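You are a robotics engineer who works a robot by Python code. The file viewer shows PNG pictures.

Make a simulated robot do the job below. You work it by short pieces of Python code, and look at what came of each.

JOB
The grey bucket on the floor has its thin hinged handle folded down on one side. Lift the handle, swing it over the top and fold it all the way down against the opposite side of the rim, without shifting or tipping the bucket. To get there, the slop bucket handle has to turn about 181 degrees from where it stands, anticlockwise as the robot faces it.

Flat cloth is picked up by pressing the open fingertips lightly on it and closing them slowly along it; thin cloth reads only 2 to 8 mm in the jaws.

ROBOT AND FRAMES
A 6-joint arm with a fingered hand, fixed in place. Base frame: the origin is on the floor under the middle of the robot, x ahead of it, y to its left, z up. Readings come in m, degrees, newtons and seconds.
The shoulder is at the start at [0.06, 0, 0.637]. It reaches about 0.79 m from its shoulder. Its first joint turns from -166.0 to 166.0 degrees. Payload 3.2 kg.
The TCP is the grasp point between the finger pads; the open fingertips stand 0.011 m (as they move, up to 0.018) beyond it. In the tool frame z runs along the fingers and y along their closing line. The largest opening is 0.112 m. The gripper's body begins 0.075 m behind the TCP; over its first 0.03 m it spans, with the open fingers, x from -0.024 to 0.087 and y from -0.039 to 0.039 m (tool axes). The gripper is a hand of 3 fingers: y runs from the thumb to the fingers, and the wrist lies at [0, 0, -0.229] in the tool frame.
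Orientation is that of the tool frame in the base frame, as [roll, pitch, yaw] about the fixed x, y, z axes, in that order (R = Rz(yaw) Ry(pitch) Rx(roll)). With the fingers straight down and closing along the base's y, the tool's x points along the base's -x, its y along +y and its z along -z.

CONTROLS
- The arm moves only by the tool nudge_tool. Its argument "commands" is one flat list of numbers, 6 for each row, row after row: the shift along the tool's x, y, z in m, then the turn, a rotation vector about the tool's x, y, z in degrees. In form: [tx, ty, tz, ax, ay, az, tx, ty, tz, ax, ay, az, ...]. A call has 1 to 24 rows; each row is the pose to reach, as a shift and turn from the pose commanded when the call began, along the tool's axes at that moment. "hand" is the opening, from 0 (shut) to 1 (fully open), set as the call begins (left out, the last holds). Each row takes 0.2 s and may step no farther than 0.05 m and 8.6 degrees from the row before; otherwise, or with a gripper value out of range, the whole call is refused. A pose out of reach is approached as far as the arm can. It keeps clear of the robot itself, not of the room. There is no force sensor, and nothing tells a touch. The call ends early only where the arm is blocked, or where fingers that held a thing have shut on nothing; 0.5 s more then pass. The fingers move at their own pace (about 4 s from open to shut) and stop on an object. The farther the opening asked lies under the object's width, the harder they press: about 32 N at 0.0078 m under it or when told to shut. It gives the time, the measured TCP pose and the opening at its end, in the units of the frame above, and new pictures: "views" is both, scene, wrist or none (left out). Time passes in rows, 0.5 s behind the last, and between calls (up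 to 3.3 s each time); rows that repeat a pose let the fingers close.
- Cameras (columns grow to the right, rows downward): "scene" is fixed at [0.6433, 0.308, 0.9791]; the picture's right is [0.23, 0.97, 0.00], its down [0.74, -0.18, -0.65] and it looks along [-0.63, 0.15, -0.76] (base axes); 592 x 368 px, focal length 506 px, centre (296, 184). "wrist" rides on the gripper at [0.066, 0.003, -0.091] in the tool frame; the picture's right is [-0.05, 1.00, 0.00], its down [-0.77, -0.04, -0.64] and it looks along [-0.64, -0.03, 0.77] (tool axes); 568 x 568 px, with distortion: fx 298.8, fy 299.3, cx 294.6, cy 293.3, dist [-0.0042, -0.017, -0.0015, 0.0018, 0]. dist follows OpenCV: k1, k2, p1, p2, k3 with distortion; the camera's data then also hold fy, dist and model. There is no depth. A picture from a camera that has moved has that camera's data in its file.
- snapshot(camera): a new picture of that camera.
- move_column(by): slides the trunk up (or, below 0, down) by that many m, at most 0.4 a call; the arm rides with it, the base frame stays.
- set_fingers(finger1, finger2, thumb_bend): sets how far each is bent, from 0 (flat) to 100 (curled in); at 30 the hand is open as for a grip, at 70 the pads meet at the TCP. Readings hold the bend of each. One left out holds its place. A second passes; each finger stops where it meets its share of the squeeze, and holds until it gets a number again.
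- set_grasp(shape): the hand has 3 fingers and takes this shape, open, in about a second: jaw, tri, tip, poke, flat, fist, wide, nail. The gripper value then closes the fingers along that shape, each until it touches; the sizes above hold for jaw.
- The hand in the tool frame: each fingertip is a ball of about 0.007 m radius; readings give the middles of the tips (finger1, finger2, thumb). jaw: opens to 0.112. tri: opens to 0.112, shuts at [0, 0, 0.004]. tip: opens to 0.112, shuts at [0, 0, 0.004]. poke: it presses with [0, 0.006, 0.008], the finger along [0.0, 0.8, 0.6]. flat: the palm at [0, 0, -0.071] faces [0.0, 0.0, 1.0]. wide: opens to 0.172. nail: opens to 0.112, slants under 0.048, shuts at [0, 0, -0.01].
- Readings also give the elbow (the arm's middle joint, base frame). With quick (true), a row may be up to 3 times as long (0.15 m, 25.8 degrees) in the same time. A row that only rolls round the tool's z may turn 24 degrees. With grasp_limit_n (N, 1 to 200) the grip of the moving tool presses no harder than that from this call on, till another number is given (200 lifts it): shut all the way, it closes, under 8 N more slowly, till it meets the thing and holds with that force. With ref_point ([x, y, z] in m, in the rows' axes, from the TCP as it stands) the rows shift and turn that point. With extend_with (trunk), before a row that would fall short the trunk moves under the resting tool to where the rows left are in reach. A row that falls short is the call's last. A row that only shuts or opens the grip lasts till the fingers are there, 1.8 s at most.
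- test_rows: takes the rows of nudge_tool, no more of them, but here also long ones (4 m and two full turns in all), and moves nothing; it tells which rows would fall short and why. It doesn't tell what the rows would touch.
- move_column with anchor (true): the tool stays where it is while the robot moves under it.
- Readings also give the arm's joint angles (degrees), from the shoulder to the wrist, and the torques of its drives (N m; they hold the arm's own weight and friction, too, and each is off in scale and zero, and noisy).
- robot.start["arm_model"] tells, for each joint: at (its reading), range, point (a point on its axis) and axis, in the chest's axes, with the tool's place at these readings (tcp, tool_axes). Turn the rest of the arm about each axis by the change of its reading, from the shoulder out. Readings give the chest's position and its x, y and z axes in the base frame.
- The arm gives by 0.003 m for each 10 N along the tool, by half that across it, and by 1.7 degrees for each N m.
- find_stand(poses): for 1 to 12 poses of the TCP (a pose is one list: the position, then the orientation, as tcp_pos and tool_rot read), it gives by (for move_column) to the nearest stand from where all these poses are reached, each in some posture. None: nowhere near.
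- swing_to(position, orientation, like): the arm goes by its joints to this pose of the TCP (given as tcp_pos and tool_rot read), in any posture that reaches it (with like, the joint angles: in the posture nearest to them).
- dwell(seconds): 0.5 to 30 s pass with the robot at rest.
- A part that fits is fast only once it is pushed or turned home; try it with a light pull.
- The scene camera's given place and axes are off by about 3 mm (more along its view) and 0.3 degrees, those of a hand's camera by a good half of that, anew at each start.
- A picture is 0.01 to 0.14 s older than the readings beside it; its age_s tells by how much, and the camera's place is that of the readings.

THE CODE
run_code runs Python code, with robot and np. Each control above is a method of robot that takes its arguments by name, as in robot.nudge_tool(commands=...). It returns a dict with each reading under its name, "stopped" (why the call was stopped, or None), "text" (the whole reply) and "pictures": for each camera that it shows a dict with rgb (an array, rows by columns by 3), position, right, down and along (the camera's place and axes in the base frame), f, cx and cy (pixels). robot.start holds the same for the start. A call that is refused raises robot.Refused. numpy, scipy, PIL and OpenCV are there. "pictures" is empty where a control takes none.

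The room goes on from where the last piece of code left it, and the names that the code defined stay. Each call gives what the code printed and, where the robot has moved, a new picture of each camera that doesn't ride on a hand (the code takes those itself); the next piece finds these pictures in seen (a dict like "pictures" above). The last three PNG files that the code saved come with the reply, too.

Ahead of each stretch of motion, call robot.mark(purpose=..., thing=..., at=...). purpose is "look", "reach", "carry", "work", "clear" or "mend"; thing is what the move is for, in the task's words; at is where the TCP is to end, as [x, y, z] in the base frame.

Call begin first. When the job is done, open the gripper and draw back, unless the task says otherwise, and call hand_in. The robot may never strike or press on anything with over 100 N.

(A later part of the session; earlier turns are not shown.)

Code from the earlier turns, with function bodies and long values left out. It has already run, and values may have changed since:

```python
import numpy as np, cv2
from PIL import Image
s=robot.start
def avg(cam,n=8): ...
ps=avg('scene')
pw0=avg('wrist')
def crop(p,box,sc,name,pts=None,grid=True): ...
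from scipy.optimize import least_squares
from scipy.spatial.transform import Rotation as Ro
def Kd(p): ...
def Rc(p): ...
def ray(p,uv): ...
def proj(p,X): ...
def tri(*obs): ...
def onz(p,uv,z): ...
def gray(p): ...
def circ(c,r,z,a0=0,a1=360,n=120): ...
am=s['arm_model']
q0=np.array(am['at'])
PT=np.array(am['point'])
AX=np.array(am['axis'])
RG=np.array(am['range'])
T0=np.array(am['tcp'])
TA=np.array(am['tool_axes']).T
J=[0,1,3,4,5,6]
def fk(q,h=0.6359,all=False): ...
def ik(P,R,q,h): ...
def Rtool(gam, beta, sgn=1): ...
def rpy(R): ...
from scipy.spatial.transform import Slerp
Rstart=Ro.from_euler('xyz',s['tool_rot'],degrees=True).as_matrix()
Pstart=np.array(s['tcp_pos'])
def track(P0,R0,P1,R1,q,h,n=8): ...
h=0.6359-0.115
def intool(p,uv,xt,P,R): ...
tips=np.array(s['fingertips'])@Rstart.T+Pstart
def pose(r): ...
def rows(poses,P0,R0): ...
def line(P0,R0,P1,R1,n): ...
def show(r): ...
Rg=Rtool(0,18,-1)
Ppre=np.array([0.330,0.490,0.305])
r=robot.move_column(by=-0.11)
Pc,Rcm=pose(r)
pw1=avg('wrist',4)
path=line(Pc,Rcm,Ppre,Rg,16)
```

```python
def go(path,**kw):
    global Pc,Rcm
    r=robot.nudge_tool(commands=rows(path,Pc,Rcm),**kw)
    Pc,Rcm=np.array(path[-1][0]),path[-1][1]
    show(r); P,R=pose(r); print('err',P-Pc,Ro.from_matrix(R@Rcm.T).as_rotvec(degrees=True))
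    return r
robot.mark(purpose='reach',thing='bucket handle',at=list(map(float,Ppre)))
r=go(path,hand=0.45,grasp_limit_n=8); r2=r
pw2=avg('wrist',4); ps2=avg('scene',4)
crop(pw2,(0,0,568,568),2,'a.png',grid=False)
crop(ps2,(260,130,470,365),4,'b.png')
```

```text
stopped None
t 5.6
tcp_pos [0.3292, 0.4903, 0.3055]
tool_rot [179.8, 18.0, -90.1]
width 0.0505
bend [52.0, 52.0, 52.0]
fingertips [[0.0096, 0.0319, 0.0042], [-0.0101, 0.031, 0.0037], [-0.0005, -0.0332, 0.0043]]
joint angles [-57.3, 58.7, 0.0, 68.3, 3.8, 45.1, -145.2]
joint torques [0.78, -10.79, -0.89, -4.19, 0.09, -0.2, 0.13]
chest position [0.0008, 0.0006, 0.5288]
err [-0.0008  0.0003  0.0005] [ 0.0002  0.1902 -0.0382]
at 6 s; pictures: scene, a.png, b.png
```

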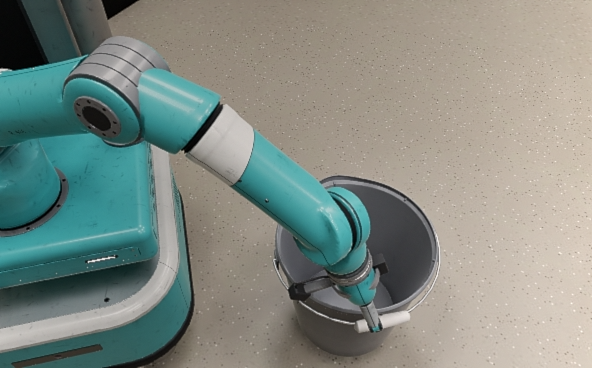

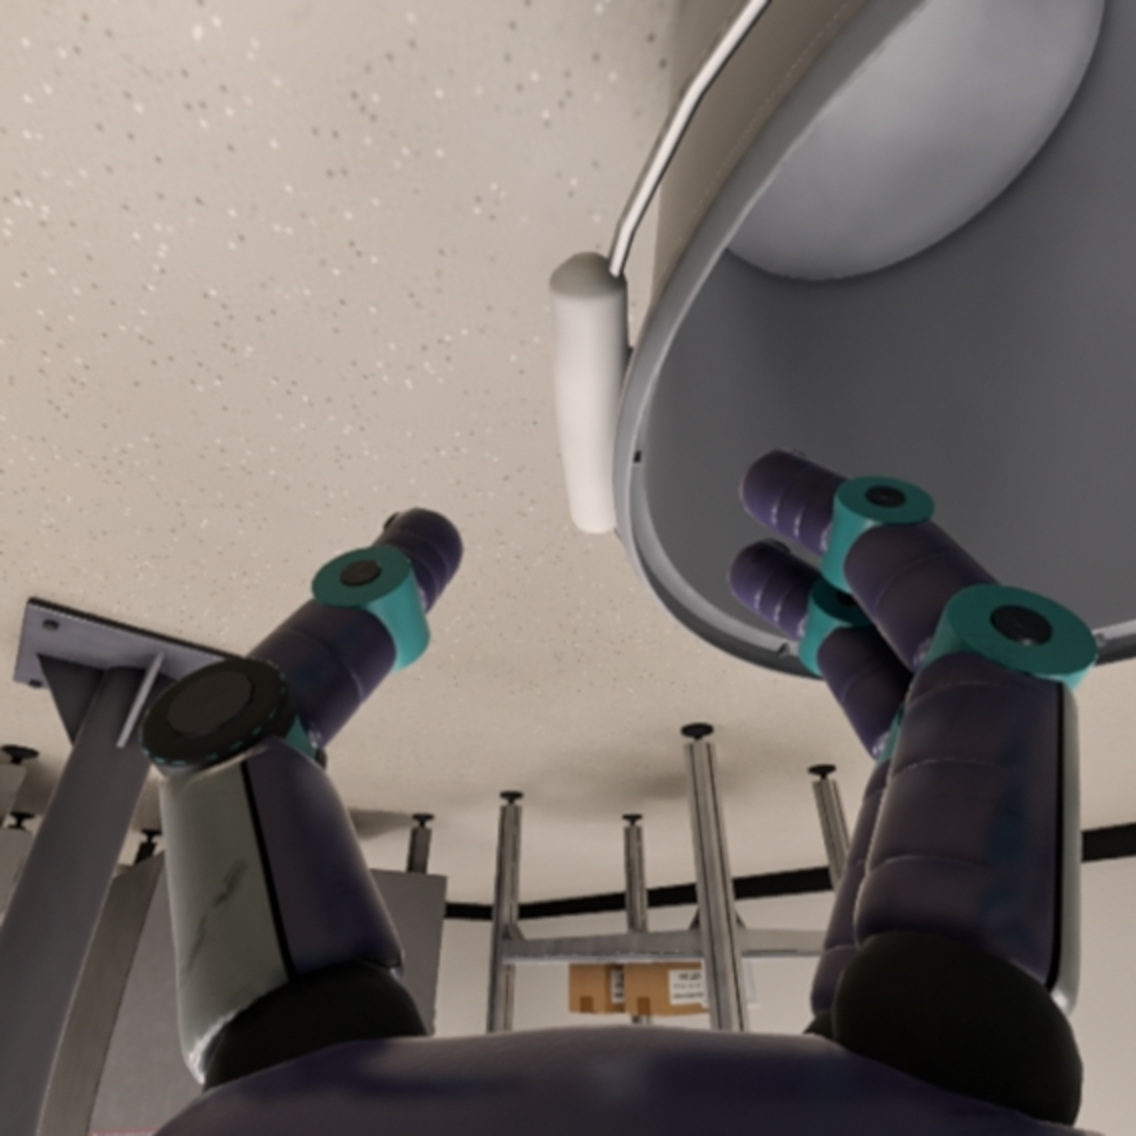

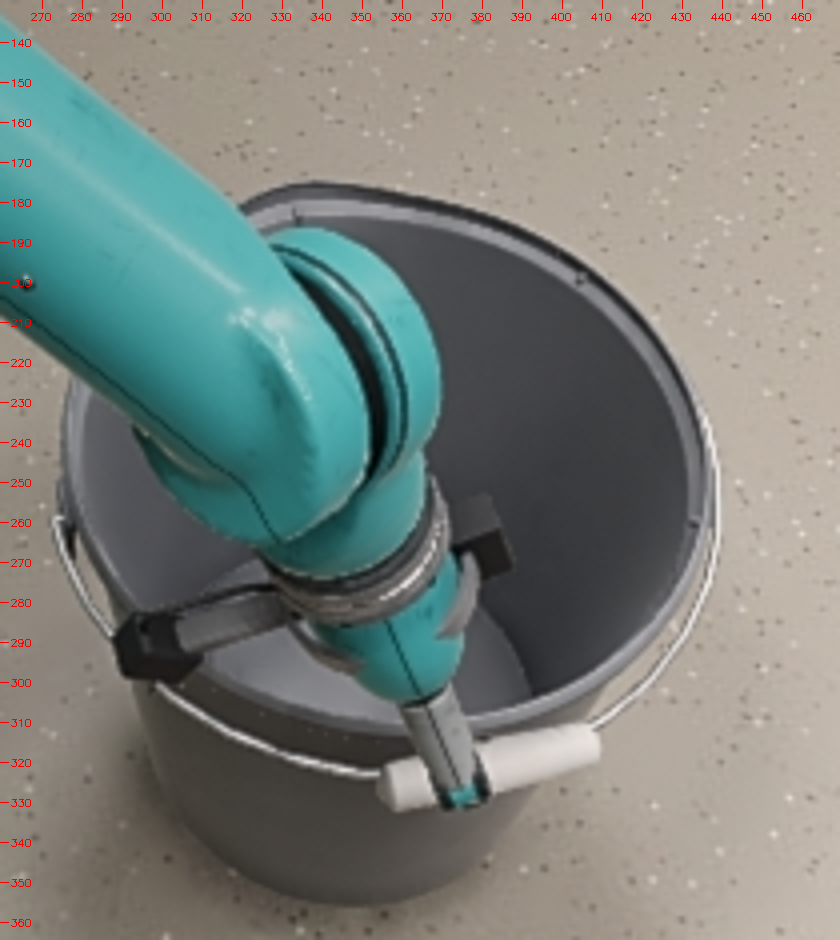

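```python
crop(pw2,(255,100,365,280),6,'a.png')
crop(pw2,(300,280,568,360),4,'b.png')
print('near end',*tri((ps,(356.5,326)),(pw2,(294,139))))
print('wire entry',*tri((ps,(355,323)),(pw2,(307.5,136))))
print('far end',*tri((ps,(407.5,315.3)),(pw2,(297,257))))
print('front rib',*tri((pw0,(362,294.5)),(pw1,(377.5,353.5)),(pw2,(318.5,228))))
print('rf rib',*tri((pw0,(453.8,254)),(ps,(433,260.3)),(pw2,(392,324))))
print('rr rib',*tri((pw0,(491.5,147)),(ps,(404.7,199.3)),(pw1,(559.5,185)),(pw2,(549,319))))
print('piv',*tri((ps,(273.3,259.3)),(pw0,(256,212)),(pw1,(244.3,261))))
print('spout rib',*tri((ps,(334,184)),(pw0,(392,74)),(pw1,(433.5,87))))
print('lf rib',*tri((pw0,(282,259.5)),(pw1,(277.5,315))))
print('lr rib',*tri((ps,(281.7,222.7)),(pw0,(276,155)),(pw1,(269,194))))
```

```text
near end [0.3298 0.4796 0.2343] [array([ 0.1, -0.1]), array([-0.3, -0.4])]
wire entry [0.3235 0.4794 0.2323] [array([ 0.1, -0.2]), array([-0.5, -0.8])]
far end [0.3319 0.5631 0.2367] [array([ 0.1, -0.4]), array([-0.6, -0.5])]
front rib [0.3194 0.5204 0.2565] [array([0. , 0.1]), array([-2. , -1.9]), array([-1.6,  5.5])]
rf rib [0.2541 0.6367 0.2547] [array([-1.5, -0.2]), array([ 0.6, -1.7]), array([-2.3, -0.6])]
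rr rib [0.1193 0.639  0.2558] [array([-1.6,  0.4]), array([ 0.7, -2.3]), array([-4.6, -0.7]), array([-3.7,  0.8])]
piv [0.187  0.3764 0.2445] [array([-0.1, -0.1]), array([0.6, 0.8]), array([-0.6, -0.9])]
spout rib [0.0509 0.5252 0.2476] [array([ 1.3, -0.7]), array([-0.1,  0.6]), array([-4. , -0.4])]
lf rib [0.2496 0.4051 0.2589] [array([0.3, 0. ]), array([-0.4, -0. ])]
lr rib [0.1191 0.4073 0.2491] [array([ 0.7, -0.1]), array([0. , 0.7]), array([-1.6, -1.1])]
at 6 s; pictures: a.png, b.png
```

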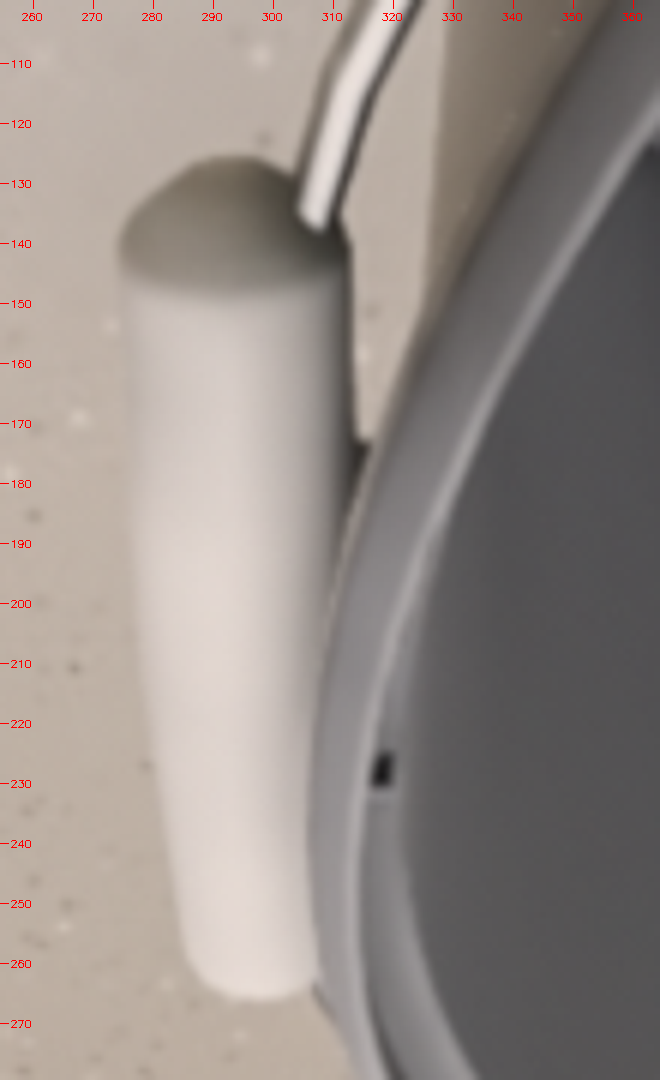

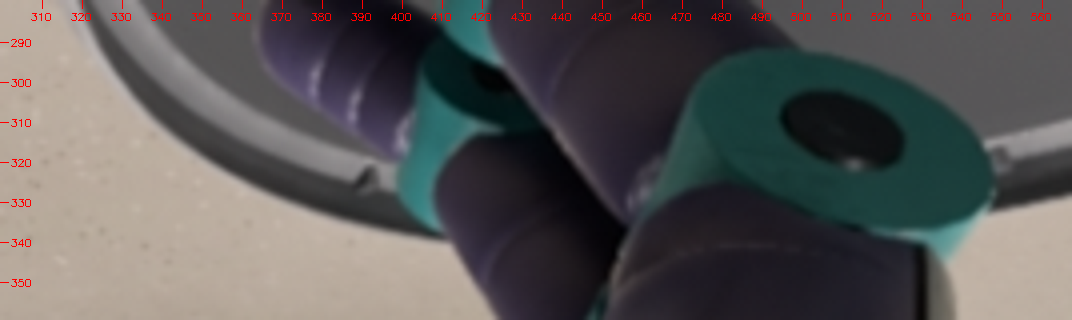

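```python
def adj(p,d):
    q=dict(p); R=Rc(p); R2=Ro.from_rotvec(d[3:]).as_matrix()@R
    q['position']=np.array(p['position'])+R.T@d[:3]; q['right'],q['down'],q['along']=R2; return q
cams={'s':ps,'0':pw0,'1':pw1,'2':pw2}
ribs={0:[('0',(362,294.5)),('1',(377.5,353.5)),('2',(318.5,229))],
60:[('0',(453.8,254)),('s',(433,260.3)),('2',(392,324))],
120:[('0',(491.5,147)),('s',(404.7,199.3)),('1',(559.5,185)),('2',(549.5,319))],
240:[('s',(281.7,222.7)),('0',(275,155)),('1',(268,194))],
300:[('0',(282,259.5)),('1',(277.5,315))]}
free={'piv':[('s',(273.3,259.3)),('0',(256,212)),('1',(244.3,261))],
'near':[('s',(356.5,326)),('2',(294,139))],'far':[('s',(407.5,315.3)),('2',(297,257))],'wire':[('s',(355,323)),('2',(307.5,136))],
'sp':[('s',(334,184)),('0',(392,74)),('1',(433.5,87))]}
def camsof(x):
    return {k:(adj(p,x[5:11]) if k=='s' else adj(adj(p,x[11:17]),x[17+6*int(k):23+6*int(k)])) for k,p in cams.items()}
def res(x):
    C=camsof(x); out=[]
    for a,ob in ribs.items():
        an=np.radians(a)+x[4]; X=np.array([x[0]+x[3]*np.cos(an),x[1]+x[3]*np.sin(an),x[2]])
        for k,uv in ob: out+=list((proj(C[k],X)[0]-uv)/(0.6 if k=='s' else 1.2))
    for i,(n,ob) in enumerate(free.items()):
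        for k,uv in ob: out+=list((proj(C[k],x[35+3*i:38+3*i])[0]-uv)/(0.6 if k=='s' else 1.2))
    out+=list(x[5:8]/[.003,.003,.005])+list(x[8:11]/.005)+list(x[11:14]/[.002,.002,.003])+list(x[14:17]/.003)
    out+=list(x[17:35]/np.tile([.0007]*3+[.002]*3,3))
    return np.array(out)
x0=np.r_[.187,.521,.253,.134,0,np.zeros(30),.187,.376,.244,.33,.48,.234,.332,.563,.236,.3235,.479,.232,.05,.525,.247]
S=least_squares(res,x0,x_scale=1e-3); x=S.x
print('c,z,r,yaw',x[:4],np.degrees(x[4]),'cost',S.cost); print(x[5:17]); print(x[35:].reshape(-1,3))
dS,dW=x[5:11].copy(),x[11:17].copy(); CC=camsof(x); cen=x[:2].copy()
C=circ(cen,0.1385,0.260); C2=circ(cen,0.131,x[2])
crop(ps,(260,165,450,365),5,'c.png',[(proj(CC['s'],C),(255,0,0)),(proj(CC['s'],C2),(0,255,0))])
crop(pw1,(230,45,568,375),3,'b.png',[(proj(CC['1'],C),(255,0,0)),(proj(CC['1'],C2),(0,255,0))])
P,R=pose(r2); tips=np.array(r2['fingertips'])@R.T+P
crop(pw2,(150,0,568,375),3,'a.png',[(proj(CC['2'],circ(cen,0.1385,0.26,-50,130)),(255,0,0)),(proj(CC['2'],circ(cen,0.131,x[2],-50,130)),(0,255,0)),(proj(CC['2'],tips),(255,255,0))])
for n,uv,xt in (('f1 DIP',(442.5,248),0.019),('f1 PIP',(510,312),0.02),('th DIP',(180.5,286),0.009),('th PIP',(104,351),0.012)):
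    print(n,intool(CC['2'],uv,xt,P,R))
print('spout tip',*tri((CC['s'],(334,175.5)),(CC['0'],(397,59)),(CC['1'],(444,65))))
```

```text
c,z,r,yaw [0.1868 0.5211 0.2565 0.1335] -0.6698185345951093 cost 4.9060739066637
[-0.0001 -0.0011 -0.0026 -0.003  -0.0004 -0.0033 -0.0011  0.0006  0.0041
  0.0002  0.0001  0.0003]
[[0.186  0.3765 0.2491]
 [0.3308 0.478  0.2426]
 [0.3322 0.5621 0.2402]
 [0.3249 0.4777 0.2414]
 [0.053  0.5221 0.2546]]
f1 DIP [ 0.019   0.0376 -0.0187]
f1 PIP [ 0.02    0.0408 -0.0449]
th DIP [ 0.009  -0.0363 -0.0182]
th PIP [ 0.012  -0.0448 -0.0451]
spout tip [0.041  0.5233 0.2644] [array([-0.9,  0.4]), array([ 1.3, -0.4]), array([1.5, 0.4])]
at 6 s; pictures: c.png, b.png, a.png
```

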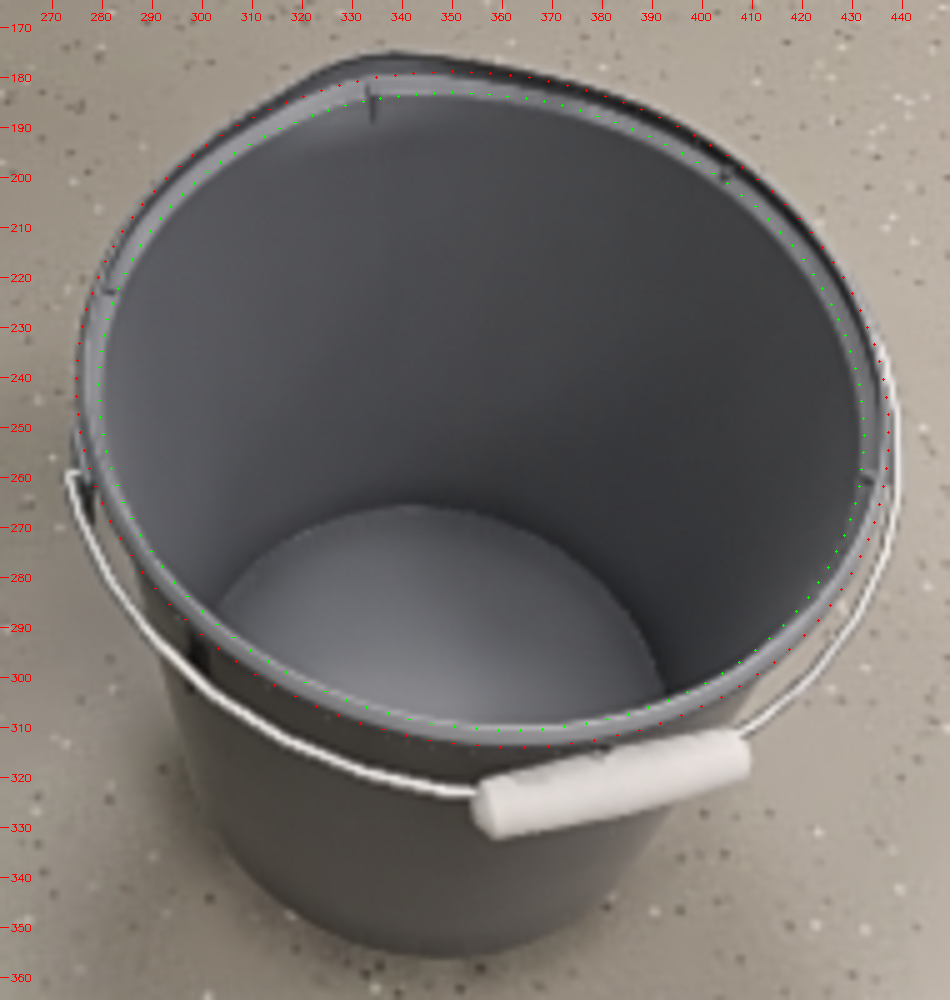

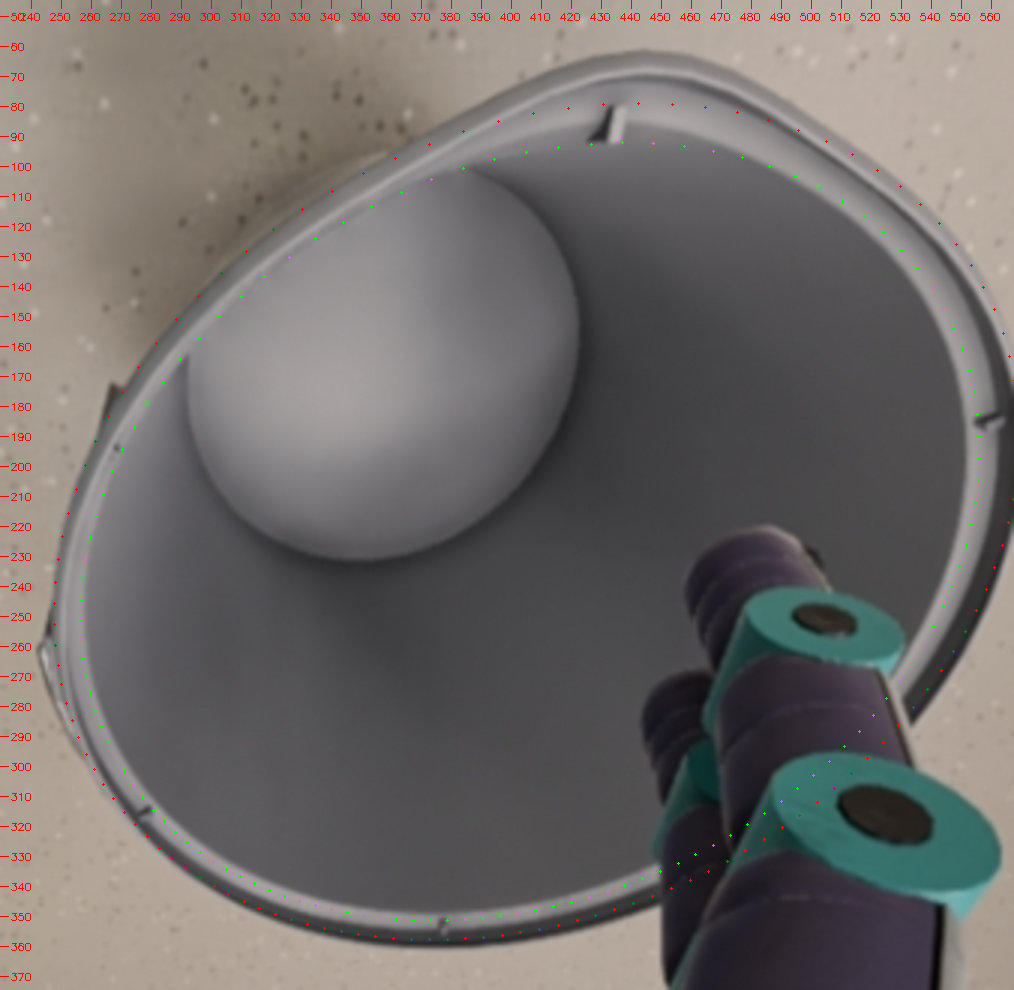

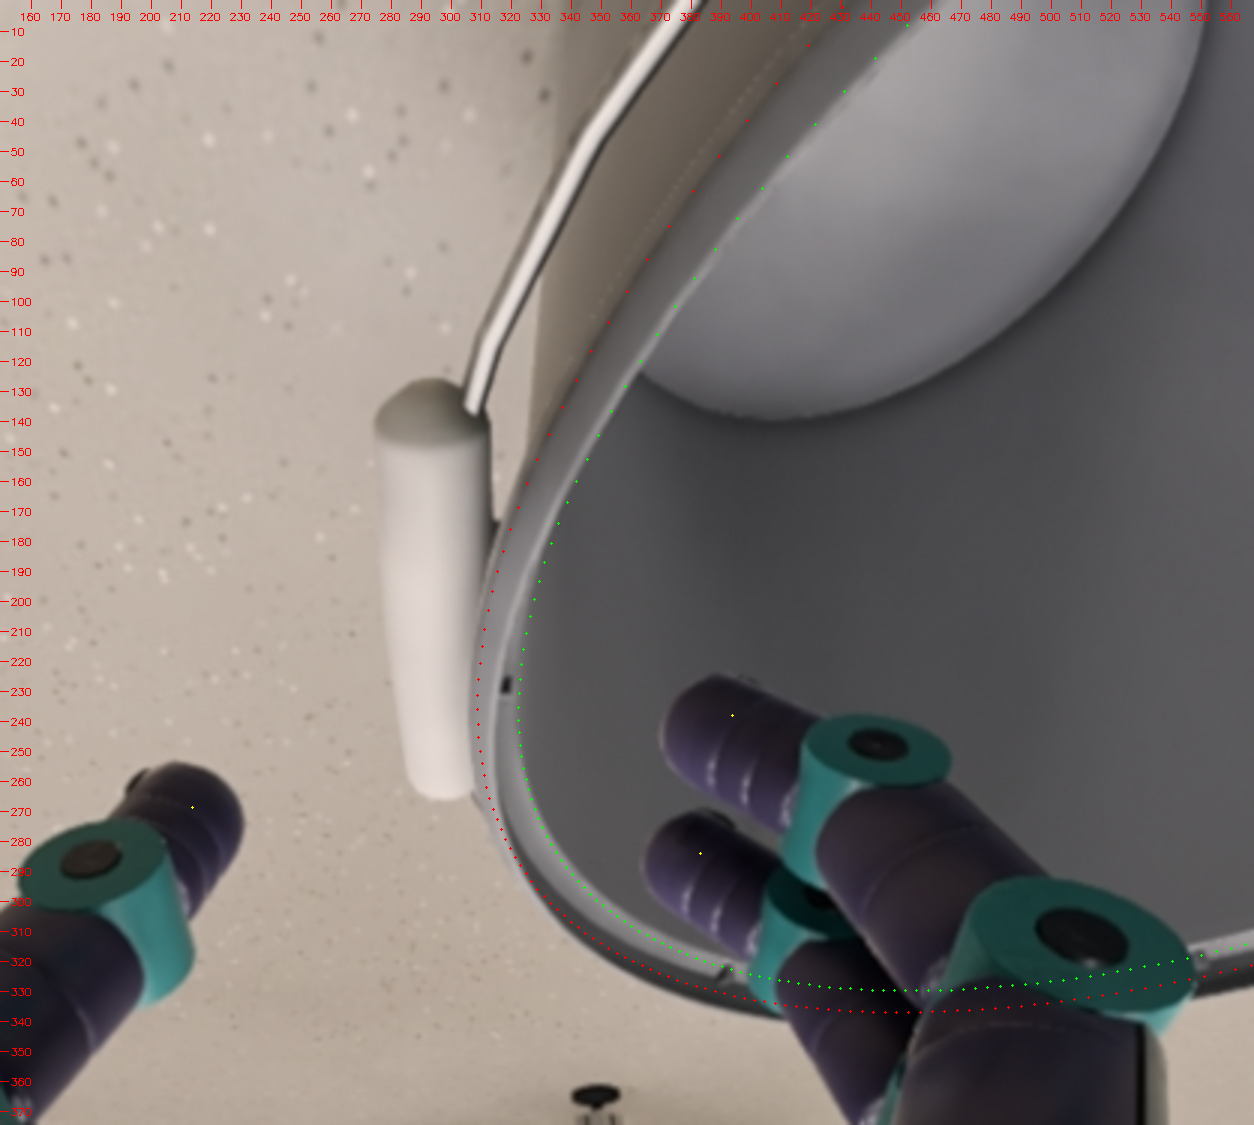

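```python
Pg=np.array([0.328,0.521,0.216])
path=line(Pc,Rcm,Pg,Rg,6)
t=robot.test_rows(commands=rows(path,Pc,Rcm)); print(t['text'])
if 'every row is in reach' in t['text']:
    robot.mark(purpose='reach',thing='bucket handle',at=list(map(float,Pg)))
    r3=go(path)
    pw3=avg('wrist',4); ps3=avg('scene',4)
    crop(pw3,(0,0,568,568),2,'a.png',grid=False)
    crop(ps3,(260,130,470,365),4,'b.png')
```

```text
every row is in reach
fingertips at the last pose, as now bent (base frame): [[0.297, 0.513, 0.21], [0.298, 0.532, 0.216], [0.362, 0.523, 0.213]]
stopped None
t 7.2
tcp_pos [0.3305, 0.521, 0.2154]
tool_rot [180.0, 17.8, -90.3]
width 0.0505
bend [52.0, 52.0, 52.0]
fingertips [[0.0096, 0.0319, 0.0042], [-0.0101, 0.031, 0.0037], [-0.0005, -0.0332, 0.0043]]
joint angles [-59.0, 76.6, 0.0, 50.3, 3.2, 44.8, -142.9]
joint torques [0.5, -11.91, -0.45, -3.91, 0.06, -0.26, 0.26]
chest position [0.0008, 0.0006, 0.5289]
err [ 0.0025  0.     -0.0006] [-0.2     0.0005 -0.3   ]
at 7 s; pictures: scene, a.png, b.png
```

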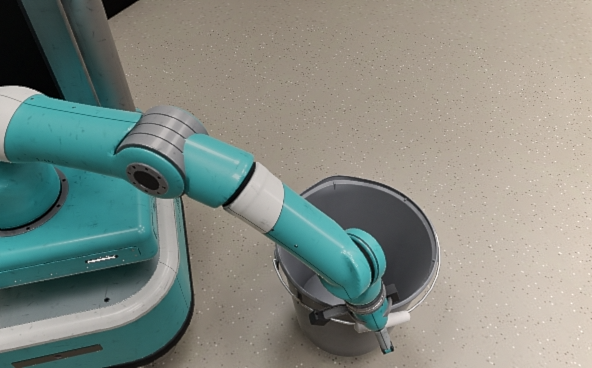

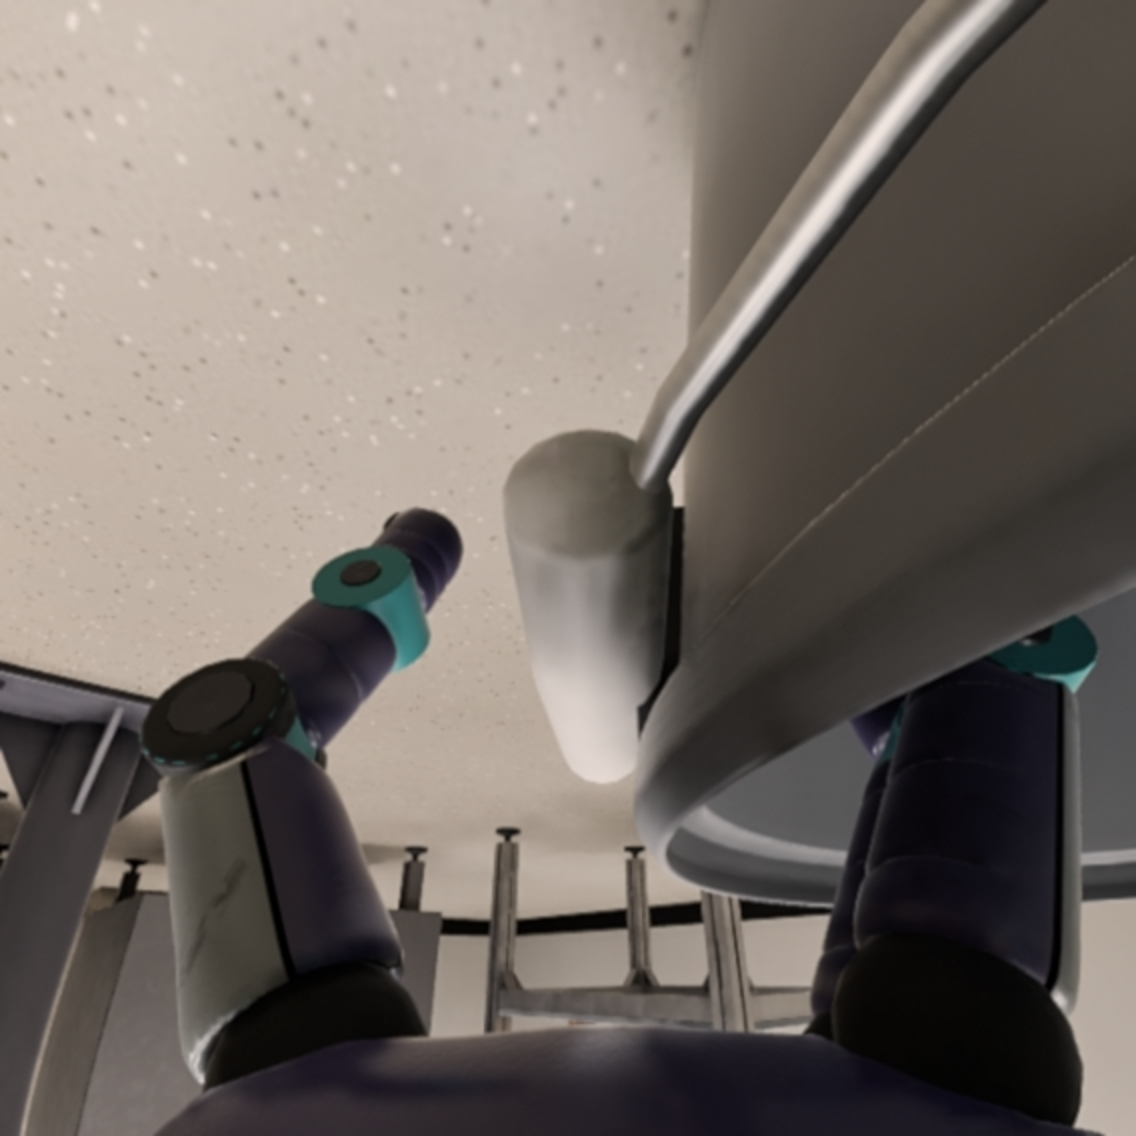

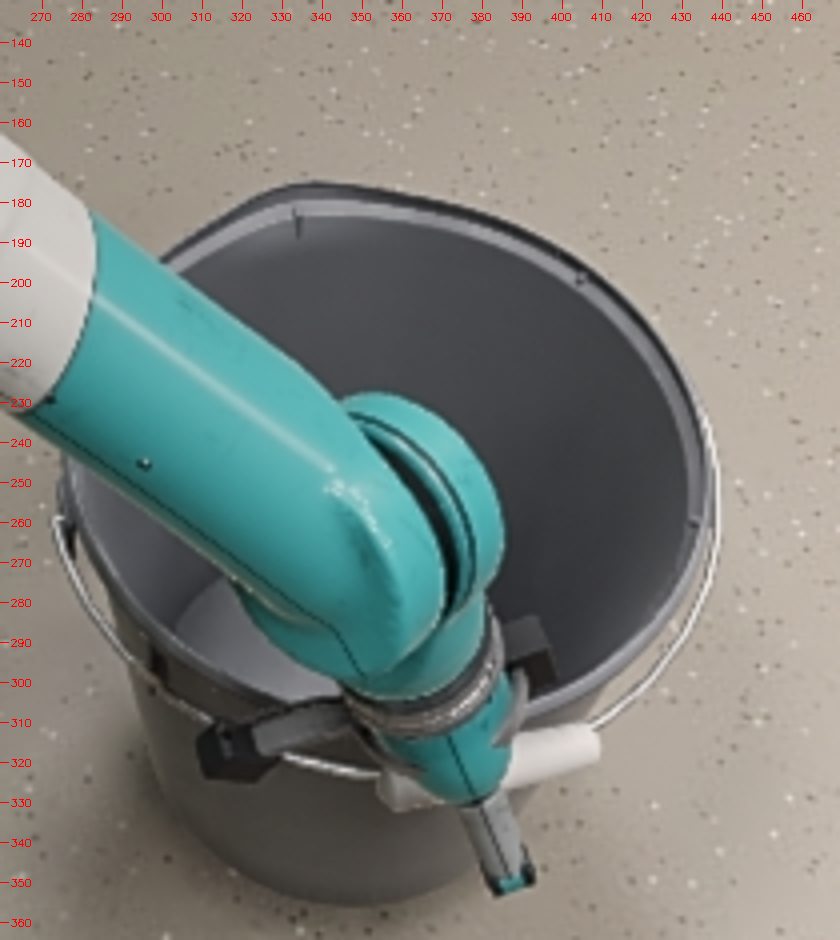

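```python
for lab,dw,ds in (('raw',np.zeros(6),np.zeros(6)),('adj',dW,dS)):
    a,b,c=adj(pw2,dw),adj(pw3,dw),adj(ps,ds)
    n=tri((a,(294,138)),(b,(293.5,246.5))); w_=tri((a,(307.5,135.5)),(b,(324,237))); f=tri((a,(297,257)),(b,(301,373)))
    print(lab,n,w_,f,sep='\n  ')
    P,R=pose(r3); m=(n[0]+f[0])/2; print('  mid',m,'in tool',R.T@(m-P))
```

```text
raw
  (array([0.3292, 0.4742, 0.2432]), [array([0.8, 0. ]), array([-1.7, -0. ])])
  (array([0.3231, 0.4748, 0.2406]), [array([ 0.9, -0.2]), array([-1.9,  0.3])])
  (array([0.3306, 0.5572, 0.242 ]), [array([ 1.2, -0. ]), array([-1.8,  0. ])])
  mid [0.3299 0.5157 0.2426] in tool [-0.0033  0.0006 -0.0275]
adj
  (array([0.3305, 0.478 , 0.2414]), [array([0.8, 0. ]), array([-1.7, -0. ])])
  (array([0.3244, 0.4786, 0.2388]), [array([ 0.9, -0.2]), array([-2. ,  0.3])])
  (array([0.3318, 0.561 , 0.2402]), [array([ 1.2, -0. ]), array([-1.9,  0. ])])
  mid [0.3312 0.5195 0.2408] in tool [-0.0063 -0.0007 -0.0246]
at 7 s; pictures: none, as the robot has not moved
```

```python
robot.mark(purpose='reach',thing='bucket handle',at=list(map(float,Pg)))
r4=robot.set_fingers(thumb_bend=70); show(r4)
pw4=avg('wrist',4)
crop(pw4,(60,180,400,480),3,'a.png')
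def ony(p,uv,y):
    o,v=ray(p,uv); return o+v*(y-o[1])/v[1]
for dw in (np.zeros(6),dW):
    print('lip',ony(adj(pw3,dw),(317.3,400),0.52),ony(adj(pw2,dw),(306,235),0.52),'top',ony(adj(pw3,dw),(331,424),0.52),'rib',ony(adj(pw3,dw),(336,254),0.52))
```

```text
stopped None
t 8.5
tcp_pos [0.3305, 0.521, 0.2157]
tool_rot [179.9, 18.1, -90.2]
width 0.0344
bend [52.0, 52.0, 65.0]
fingertips [[0.0096, 0.0319, 0.0042], [-0.0101, 0.031, 0.0037], [-0.0004, -0.0172, 0.0048]]
joint angles [-59.0, 76.5, 0.0, 50.5, 3.3, 44.6, -142.9]
joint torques [0.74, -11.48, -0.59, -3.97, -0.04, -0.17, 0.15]
chest position [0.0008, 0.0006, 0.5288]
lip [0.3245 0.52   0.2619] [0.3253 0.52   0.2576] top [0.3211 0.52   0.2685] rib [0.3141 0.52   0.2075]
lip [0.3259 0.52   0.261 ] [0.3267 0.52   0.2595] top [0.3226 0.52   0.2673] rib [0.3159 0.52   0.2089]
at 8 s; pictures: scene, a.png
```

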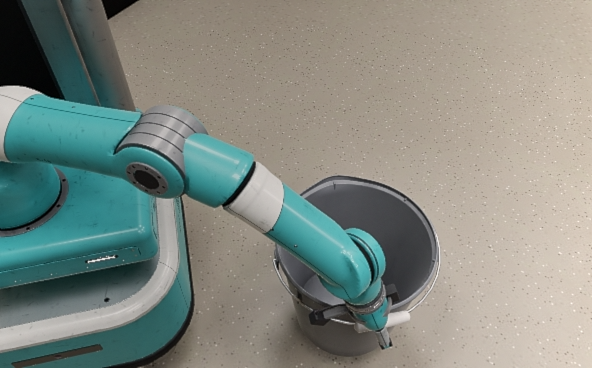

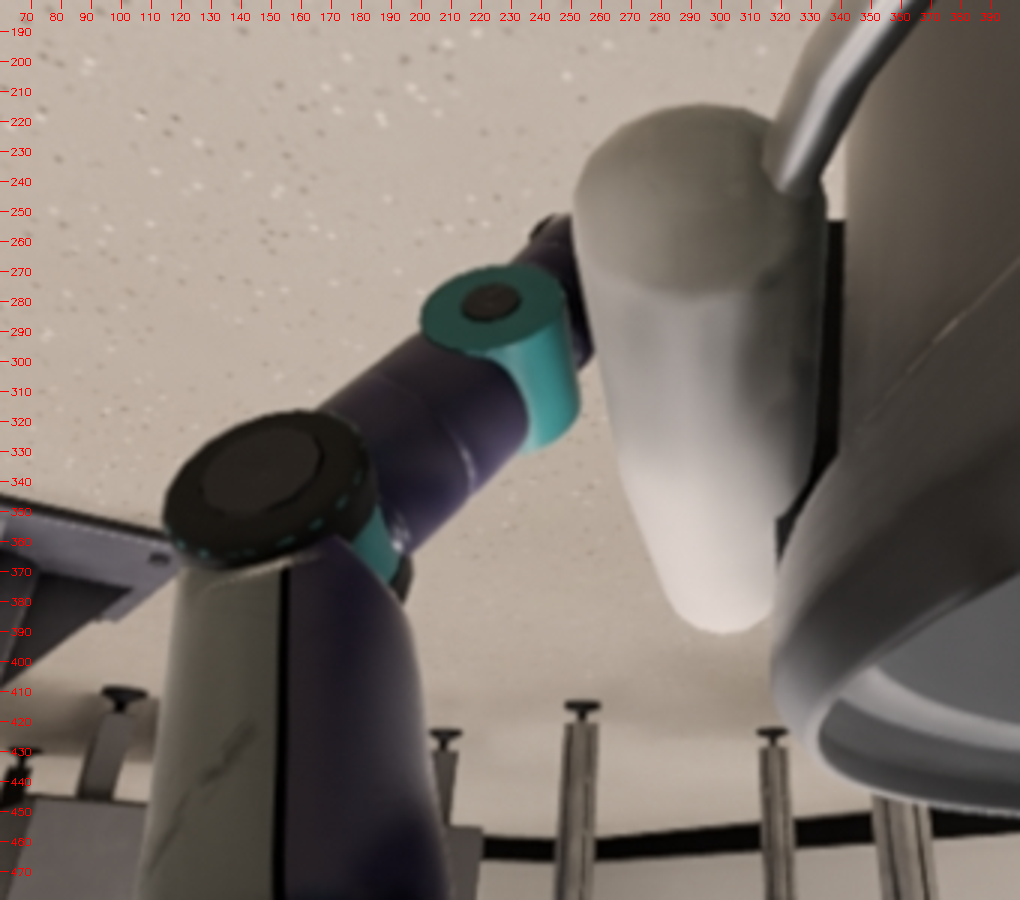

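```python
sn=robot.snapshot(camera='wrist'); print({k:v for k,v in sn.items() if k!='pictures'})
pw5=avg('wrist',4)
crop(pw5,(60,180,400,480),3,'a.png')
```

```text
{'stopped': None, 'text': 'taken', 'taken': ''}
at 8 s; pictures: a.png
```

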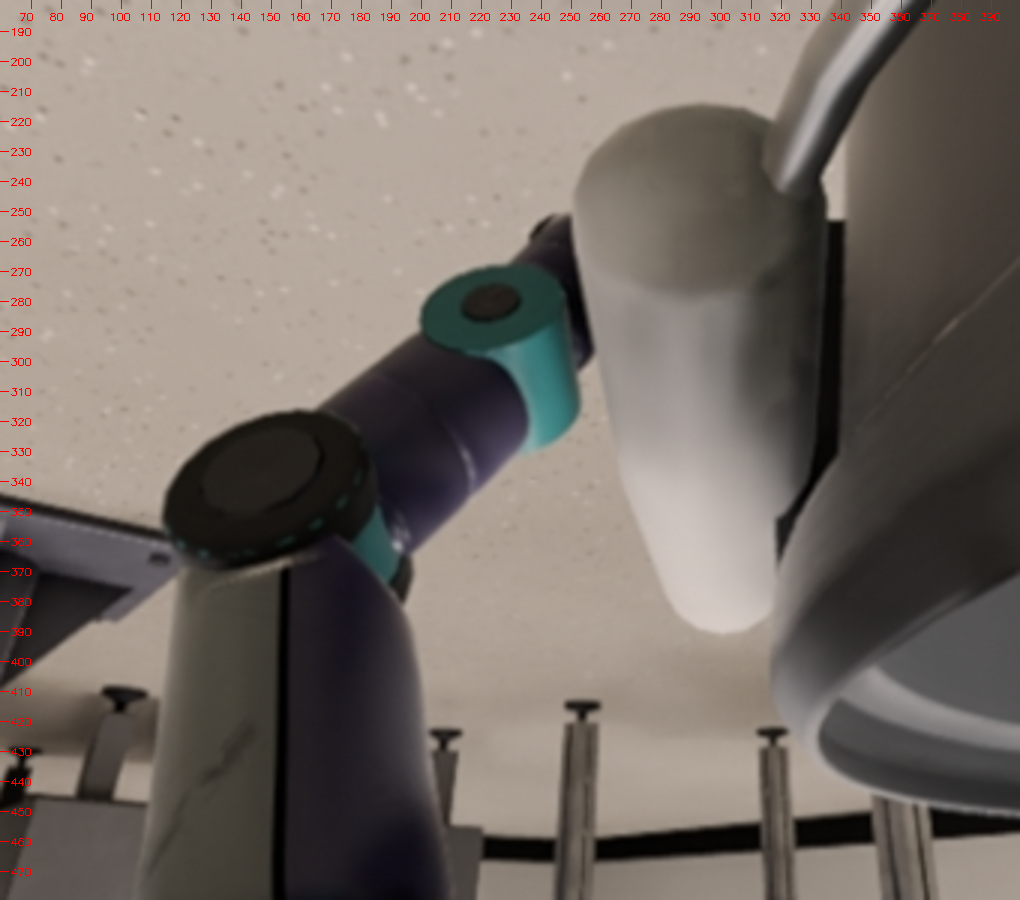

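```python
r5=robot.dwell(seconds=0.5); show(r5)
pw5=avg('wrist',4)
crop(pw5,(60,180,400,480),3,'a.png')
```

```text
stopped None
t 9.0
tcp_pos [0.3305, 0.521, 0.2157]
tool_rot [179.9, 18.1, -90.2]
width 0.0261
bend [52.0, 52.0, 69.0]
fingertips [[0.0096, 0.0319, 0.0042], [-0.0101, 0.031, 0.0037], [0.0002, -0.0084, 0.0041]]
joint angles [-59.0, 76.5, 0.0, 50.5, 3.3, 44.6, -142.9]
joint torques [0.57, -11.84, -0.62, -3.97, 0.0, -0.22, 0.18]
chest position [0.0008, 0.0006, 0.5288]
at 9 s; pictures: scene, a.png
```

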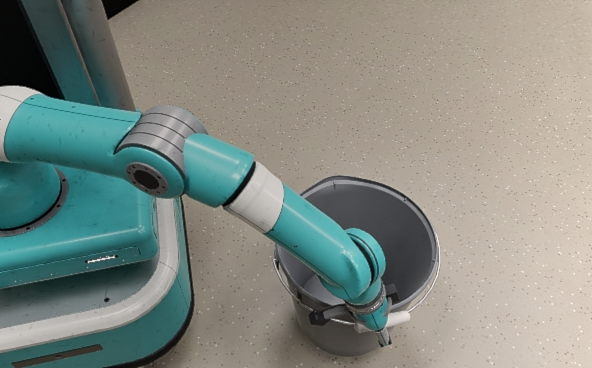

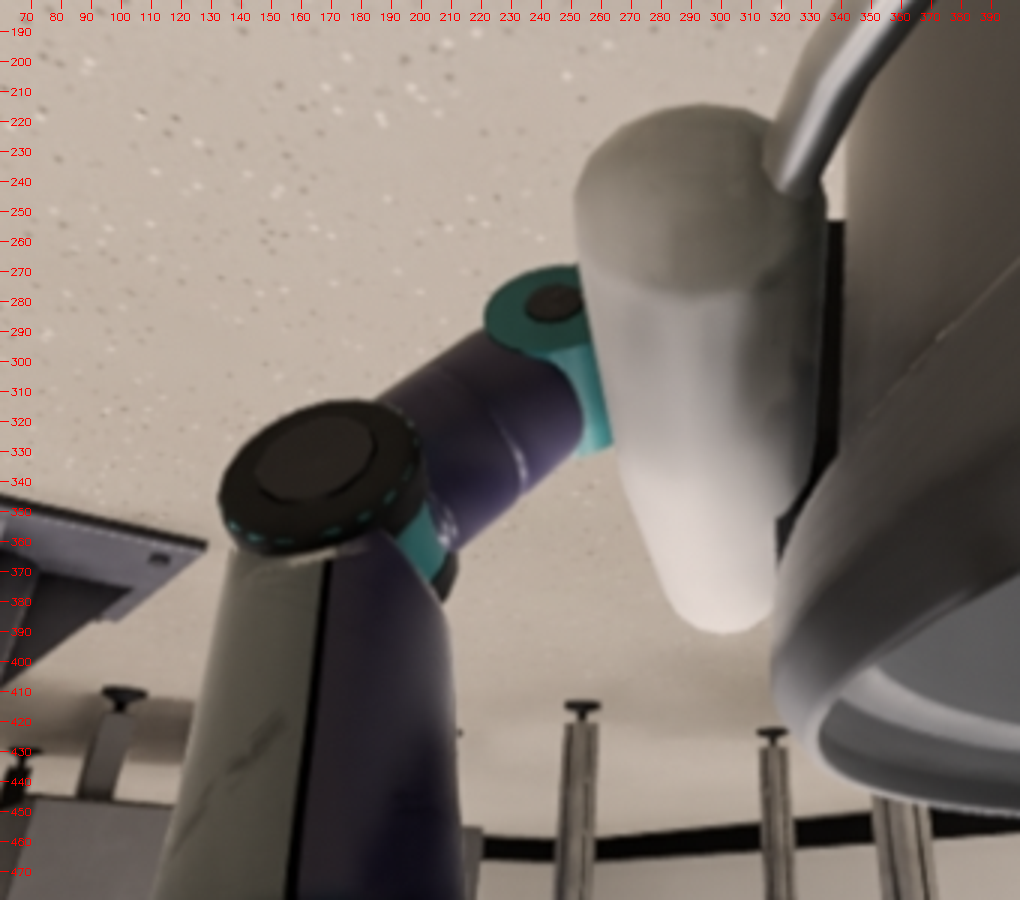

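```python
HX,HZ,RR=0.1865,0.2485,0.145
def roller(th): 
    a=np.radians(th); return np.array([HX+RR*np.cos(a),0.521,HZ+RR*np.sin(a)])
ths=[-3,0,4,8,12.5,17,22,26.5,30]
ox=[-0.003,-0.003,-0.0027,-0.002,-0.001,-0.001,-0.002,-0.003,-0.0035]
oz=[-0.020,-0.020,-0.0195,-0.0185,-0.0175,-0.0175,-0.019,-0.021,-0.022]
path=[(roller(t)+[a,0,b],Rg) for t,a,b in zip(ths,ox,oz)]
print(np.array([p for p,_ in path]))
robot.mark(purpose='work',thing='bucket handle',at=list(map(float,path[-1][0])))
r6=go(path)
pw6=avg('wrist',4); ps6=avg('scene',4)
crop(pw6,(0,0,568,568),2,'a.png',grid=False)
crop(ps6,(260,130,470,365),4,'b.png')
```

```text
[[0.3283 0.521  0.2209]
 [0.3285 0.521  0.2285]
 [0.3284 0.521  0.2391]
 [0.3281 0.521  0.2502]
 [0.3271 0.521  0.2624]
 [0.3242 0.521  0.2734]
 [0.3189 0.521  0.2838]
 [0.3133 0.521  0.2922]
 [0.3086 0.521  0.299 ]]
stopped None
t 11.2
tcp_pos [0.3095, 0.5213, 0.2988]
tool_rot [179.9, 18.1, -90.2]
width 0.023
bend [52.0, 52.0, 70.0]
fingertips [[0.0096, 0.0319, 0.0042], [-0.0101, 0.031, 0.0037], [-0.0002, -0.0044, 0.0045]]
joint angles [-61.1, 62.7, 0.0, 61.2, 0.7, 47.8, -140.0]
joint torques [0.1, -11.24, -0.56, -3.47, 0.15, -0.05, 0.14]
chest position [0.0008, 0.0006, 0.5288]
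err [ 0.0009  0.0003 -0.0002] [ 0.1002  0.0949 -0.169 ]
at 11 s; pictures: scene, a.png, b.png
```

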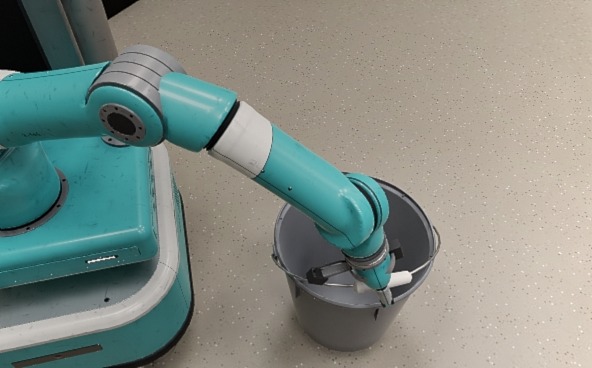

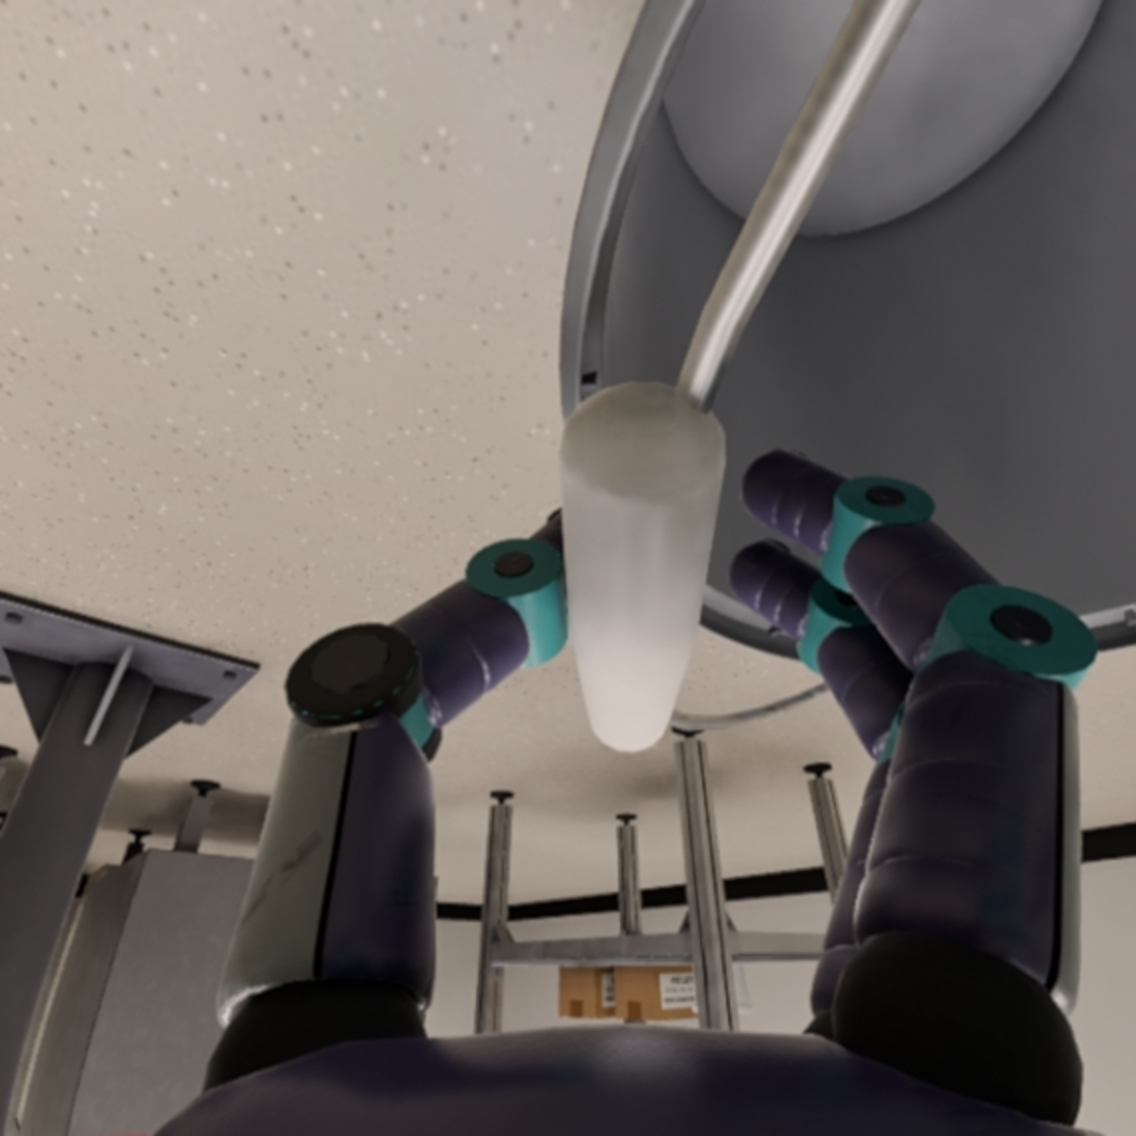

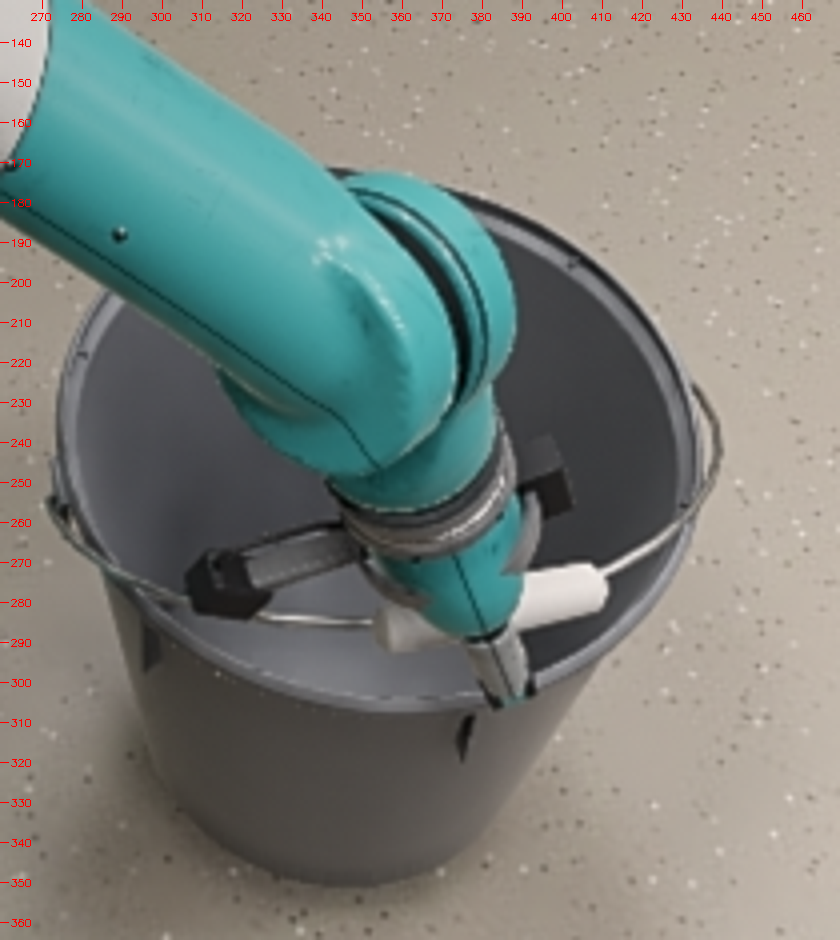

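```python
def match(p0,p1,uv,hw=7,sr=12):
    u,v=int(round(uv[0])),int(round(uv[1])); k=4
    a=cv2.resize(gray(p0)[v-hw:v+hw+1,u-hw:u+hw+1].astype(np.float32),None,fx=k,fy=k,interpolation=cv2.INTER_CUBIC)
    b=cv2.resize(np.pad(gray(p1),40,mode='edge')[40+v-hw-sr:40+v+hw+sr+1,40+u-hw-sr:40+u+hw+sr+1].astype(np.float32),None,fx=k,fy=k,interpolation=cv2.INTER_CUBIC)
    m=cv2.matchTemplate(b,a,cv2.TM_CCOEFF_NORMED); _,sc,_,l=cv2.minMaxLoc(m)
    return np.array(uv)+np.array(l)/k-sr,sc
cs=adj(ps,dS)
def shift(p1):
    for n,uv in (('rr',(404.7,199.3)),('rf',(433,260.3)),('lr',(281.7,222.7)),('sp',(334,184))):
        m,sc=match(ps,p1,uv,5); print(n,m.round(1),round(sc,2),onz(cs,m,.2565)-onz(cs,uv,.2565))
    for n,uv in (('bot',(348,355)),):
        m,sc=match(ps,p1,uv,10); print(n,m.round(1),round(sc,2),onz(cs,m,0)-onz(cs,uv,0))
shift(ps6)
c6=adj(pw6,dW)
print('front rib',onz(c6,(294.5,188.5),.2565),onz(CC['2'],(318.5,229),.2565))
n=tri((cs,(355.5,285.5)),(c6,(321,220))); f=tri((cs,(409.5,276)),(c6,(315,358))); print(n,f)
P,R=pose(r6); m=(n[0]+f[0])/2; print(m,R.T@(m-P))
a=np.array(Image.fromarray(ps['rgb']).crop((260,160,460,368)).resize((1000,1040),Image.BICUBIC)).mean(2)
b=np.array(Image.fromarray(ps6['rgb']).crop((260,160,460,368)).resize((1000,1040),Image.BICUBIC)).mean(2)
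Image.fromarray(np.dstack([a,b,b]).astype(np.uint8)).save('a.png')
```

```text
rr [402.7 195.3] 0.99 [-0.0098 -0.0001  0.    ]
rf [422.5 248.3] 0.89 [-0.0264 -0.0077  0.    ]
lr [280.7 218. ] 0.87 [-0.0107  0.0005  0.    ]
sp [343.5 193. ] 0.56 [0.0254 0.011  0.    ]
bot [344.2 350.2] 0.95 [-0.011  -0.0044  0.    ]
front rib [0.31   0.5162 0.2565] [0.3199 0.5195 0.2565]
(array([0.3025, 0.4784, 0.3165]), [array([-0.2,  1. ]), array([5.4, 4.6])]) (array([0.3037, 0.5638, 0.3141]), [array([0. , 0.1]), array([0.3, 0.2])])
[0.3031 0.5211 0.3153] [-0.0049  0.0064 -0.0157]
at 11 s; pictures: a.png
```

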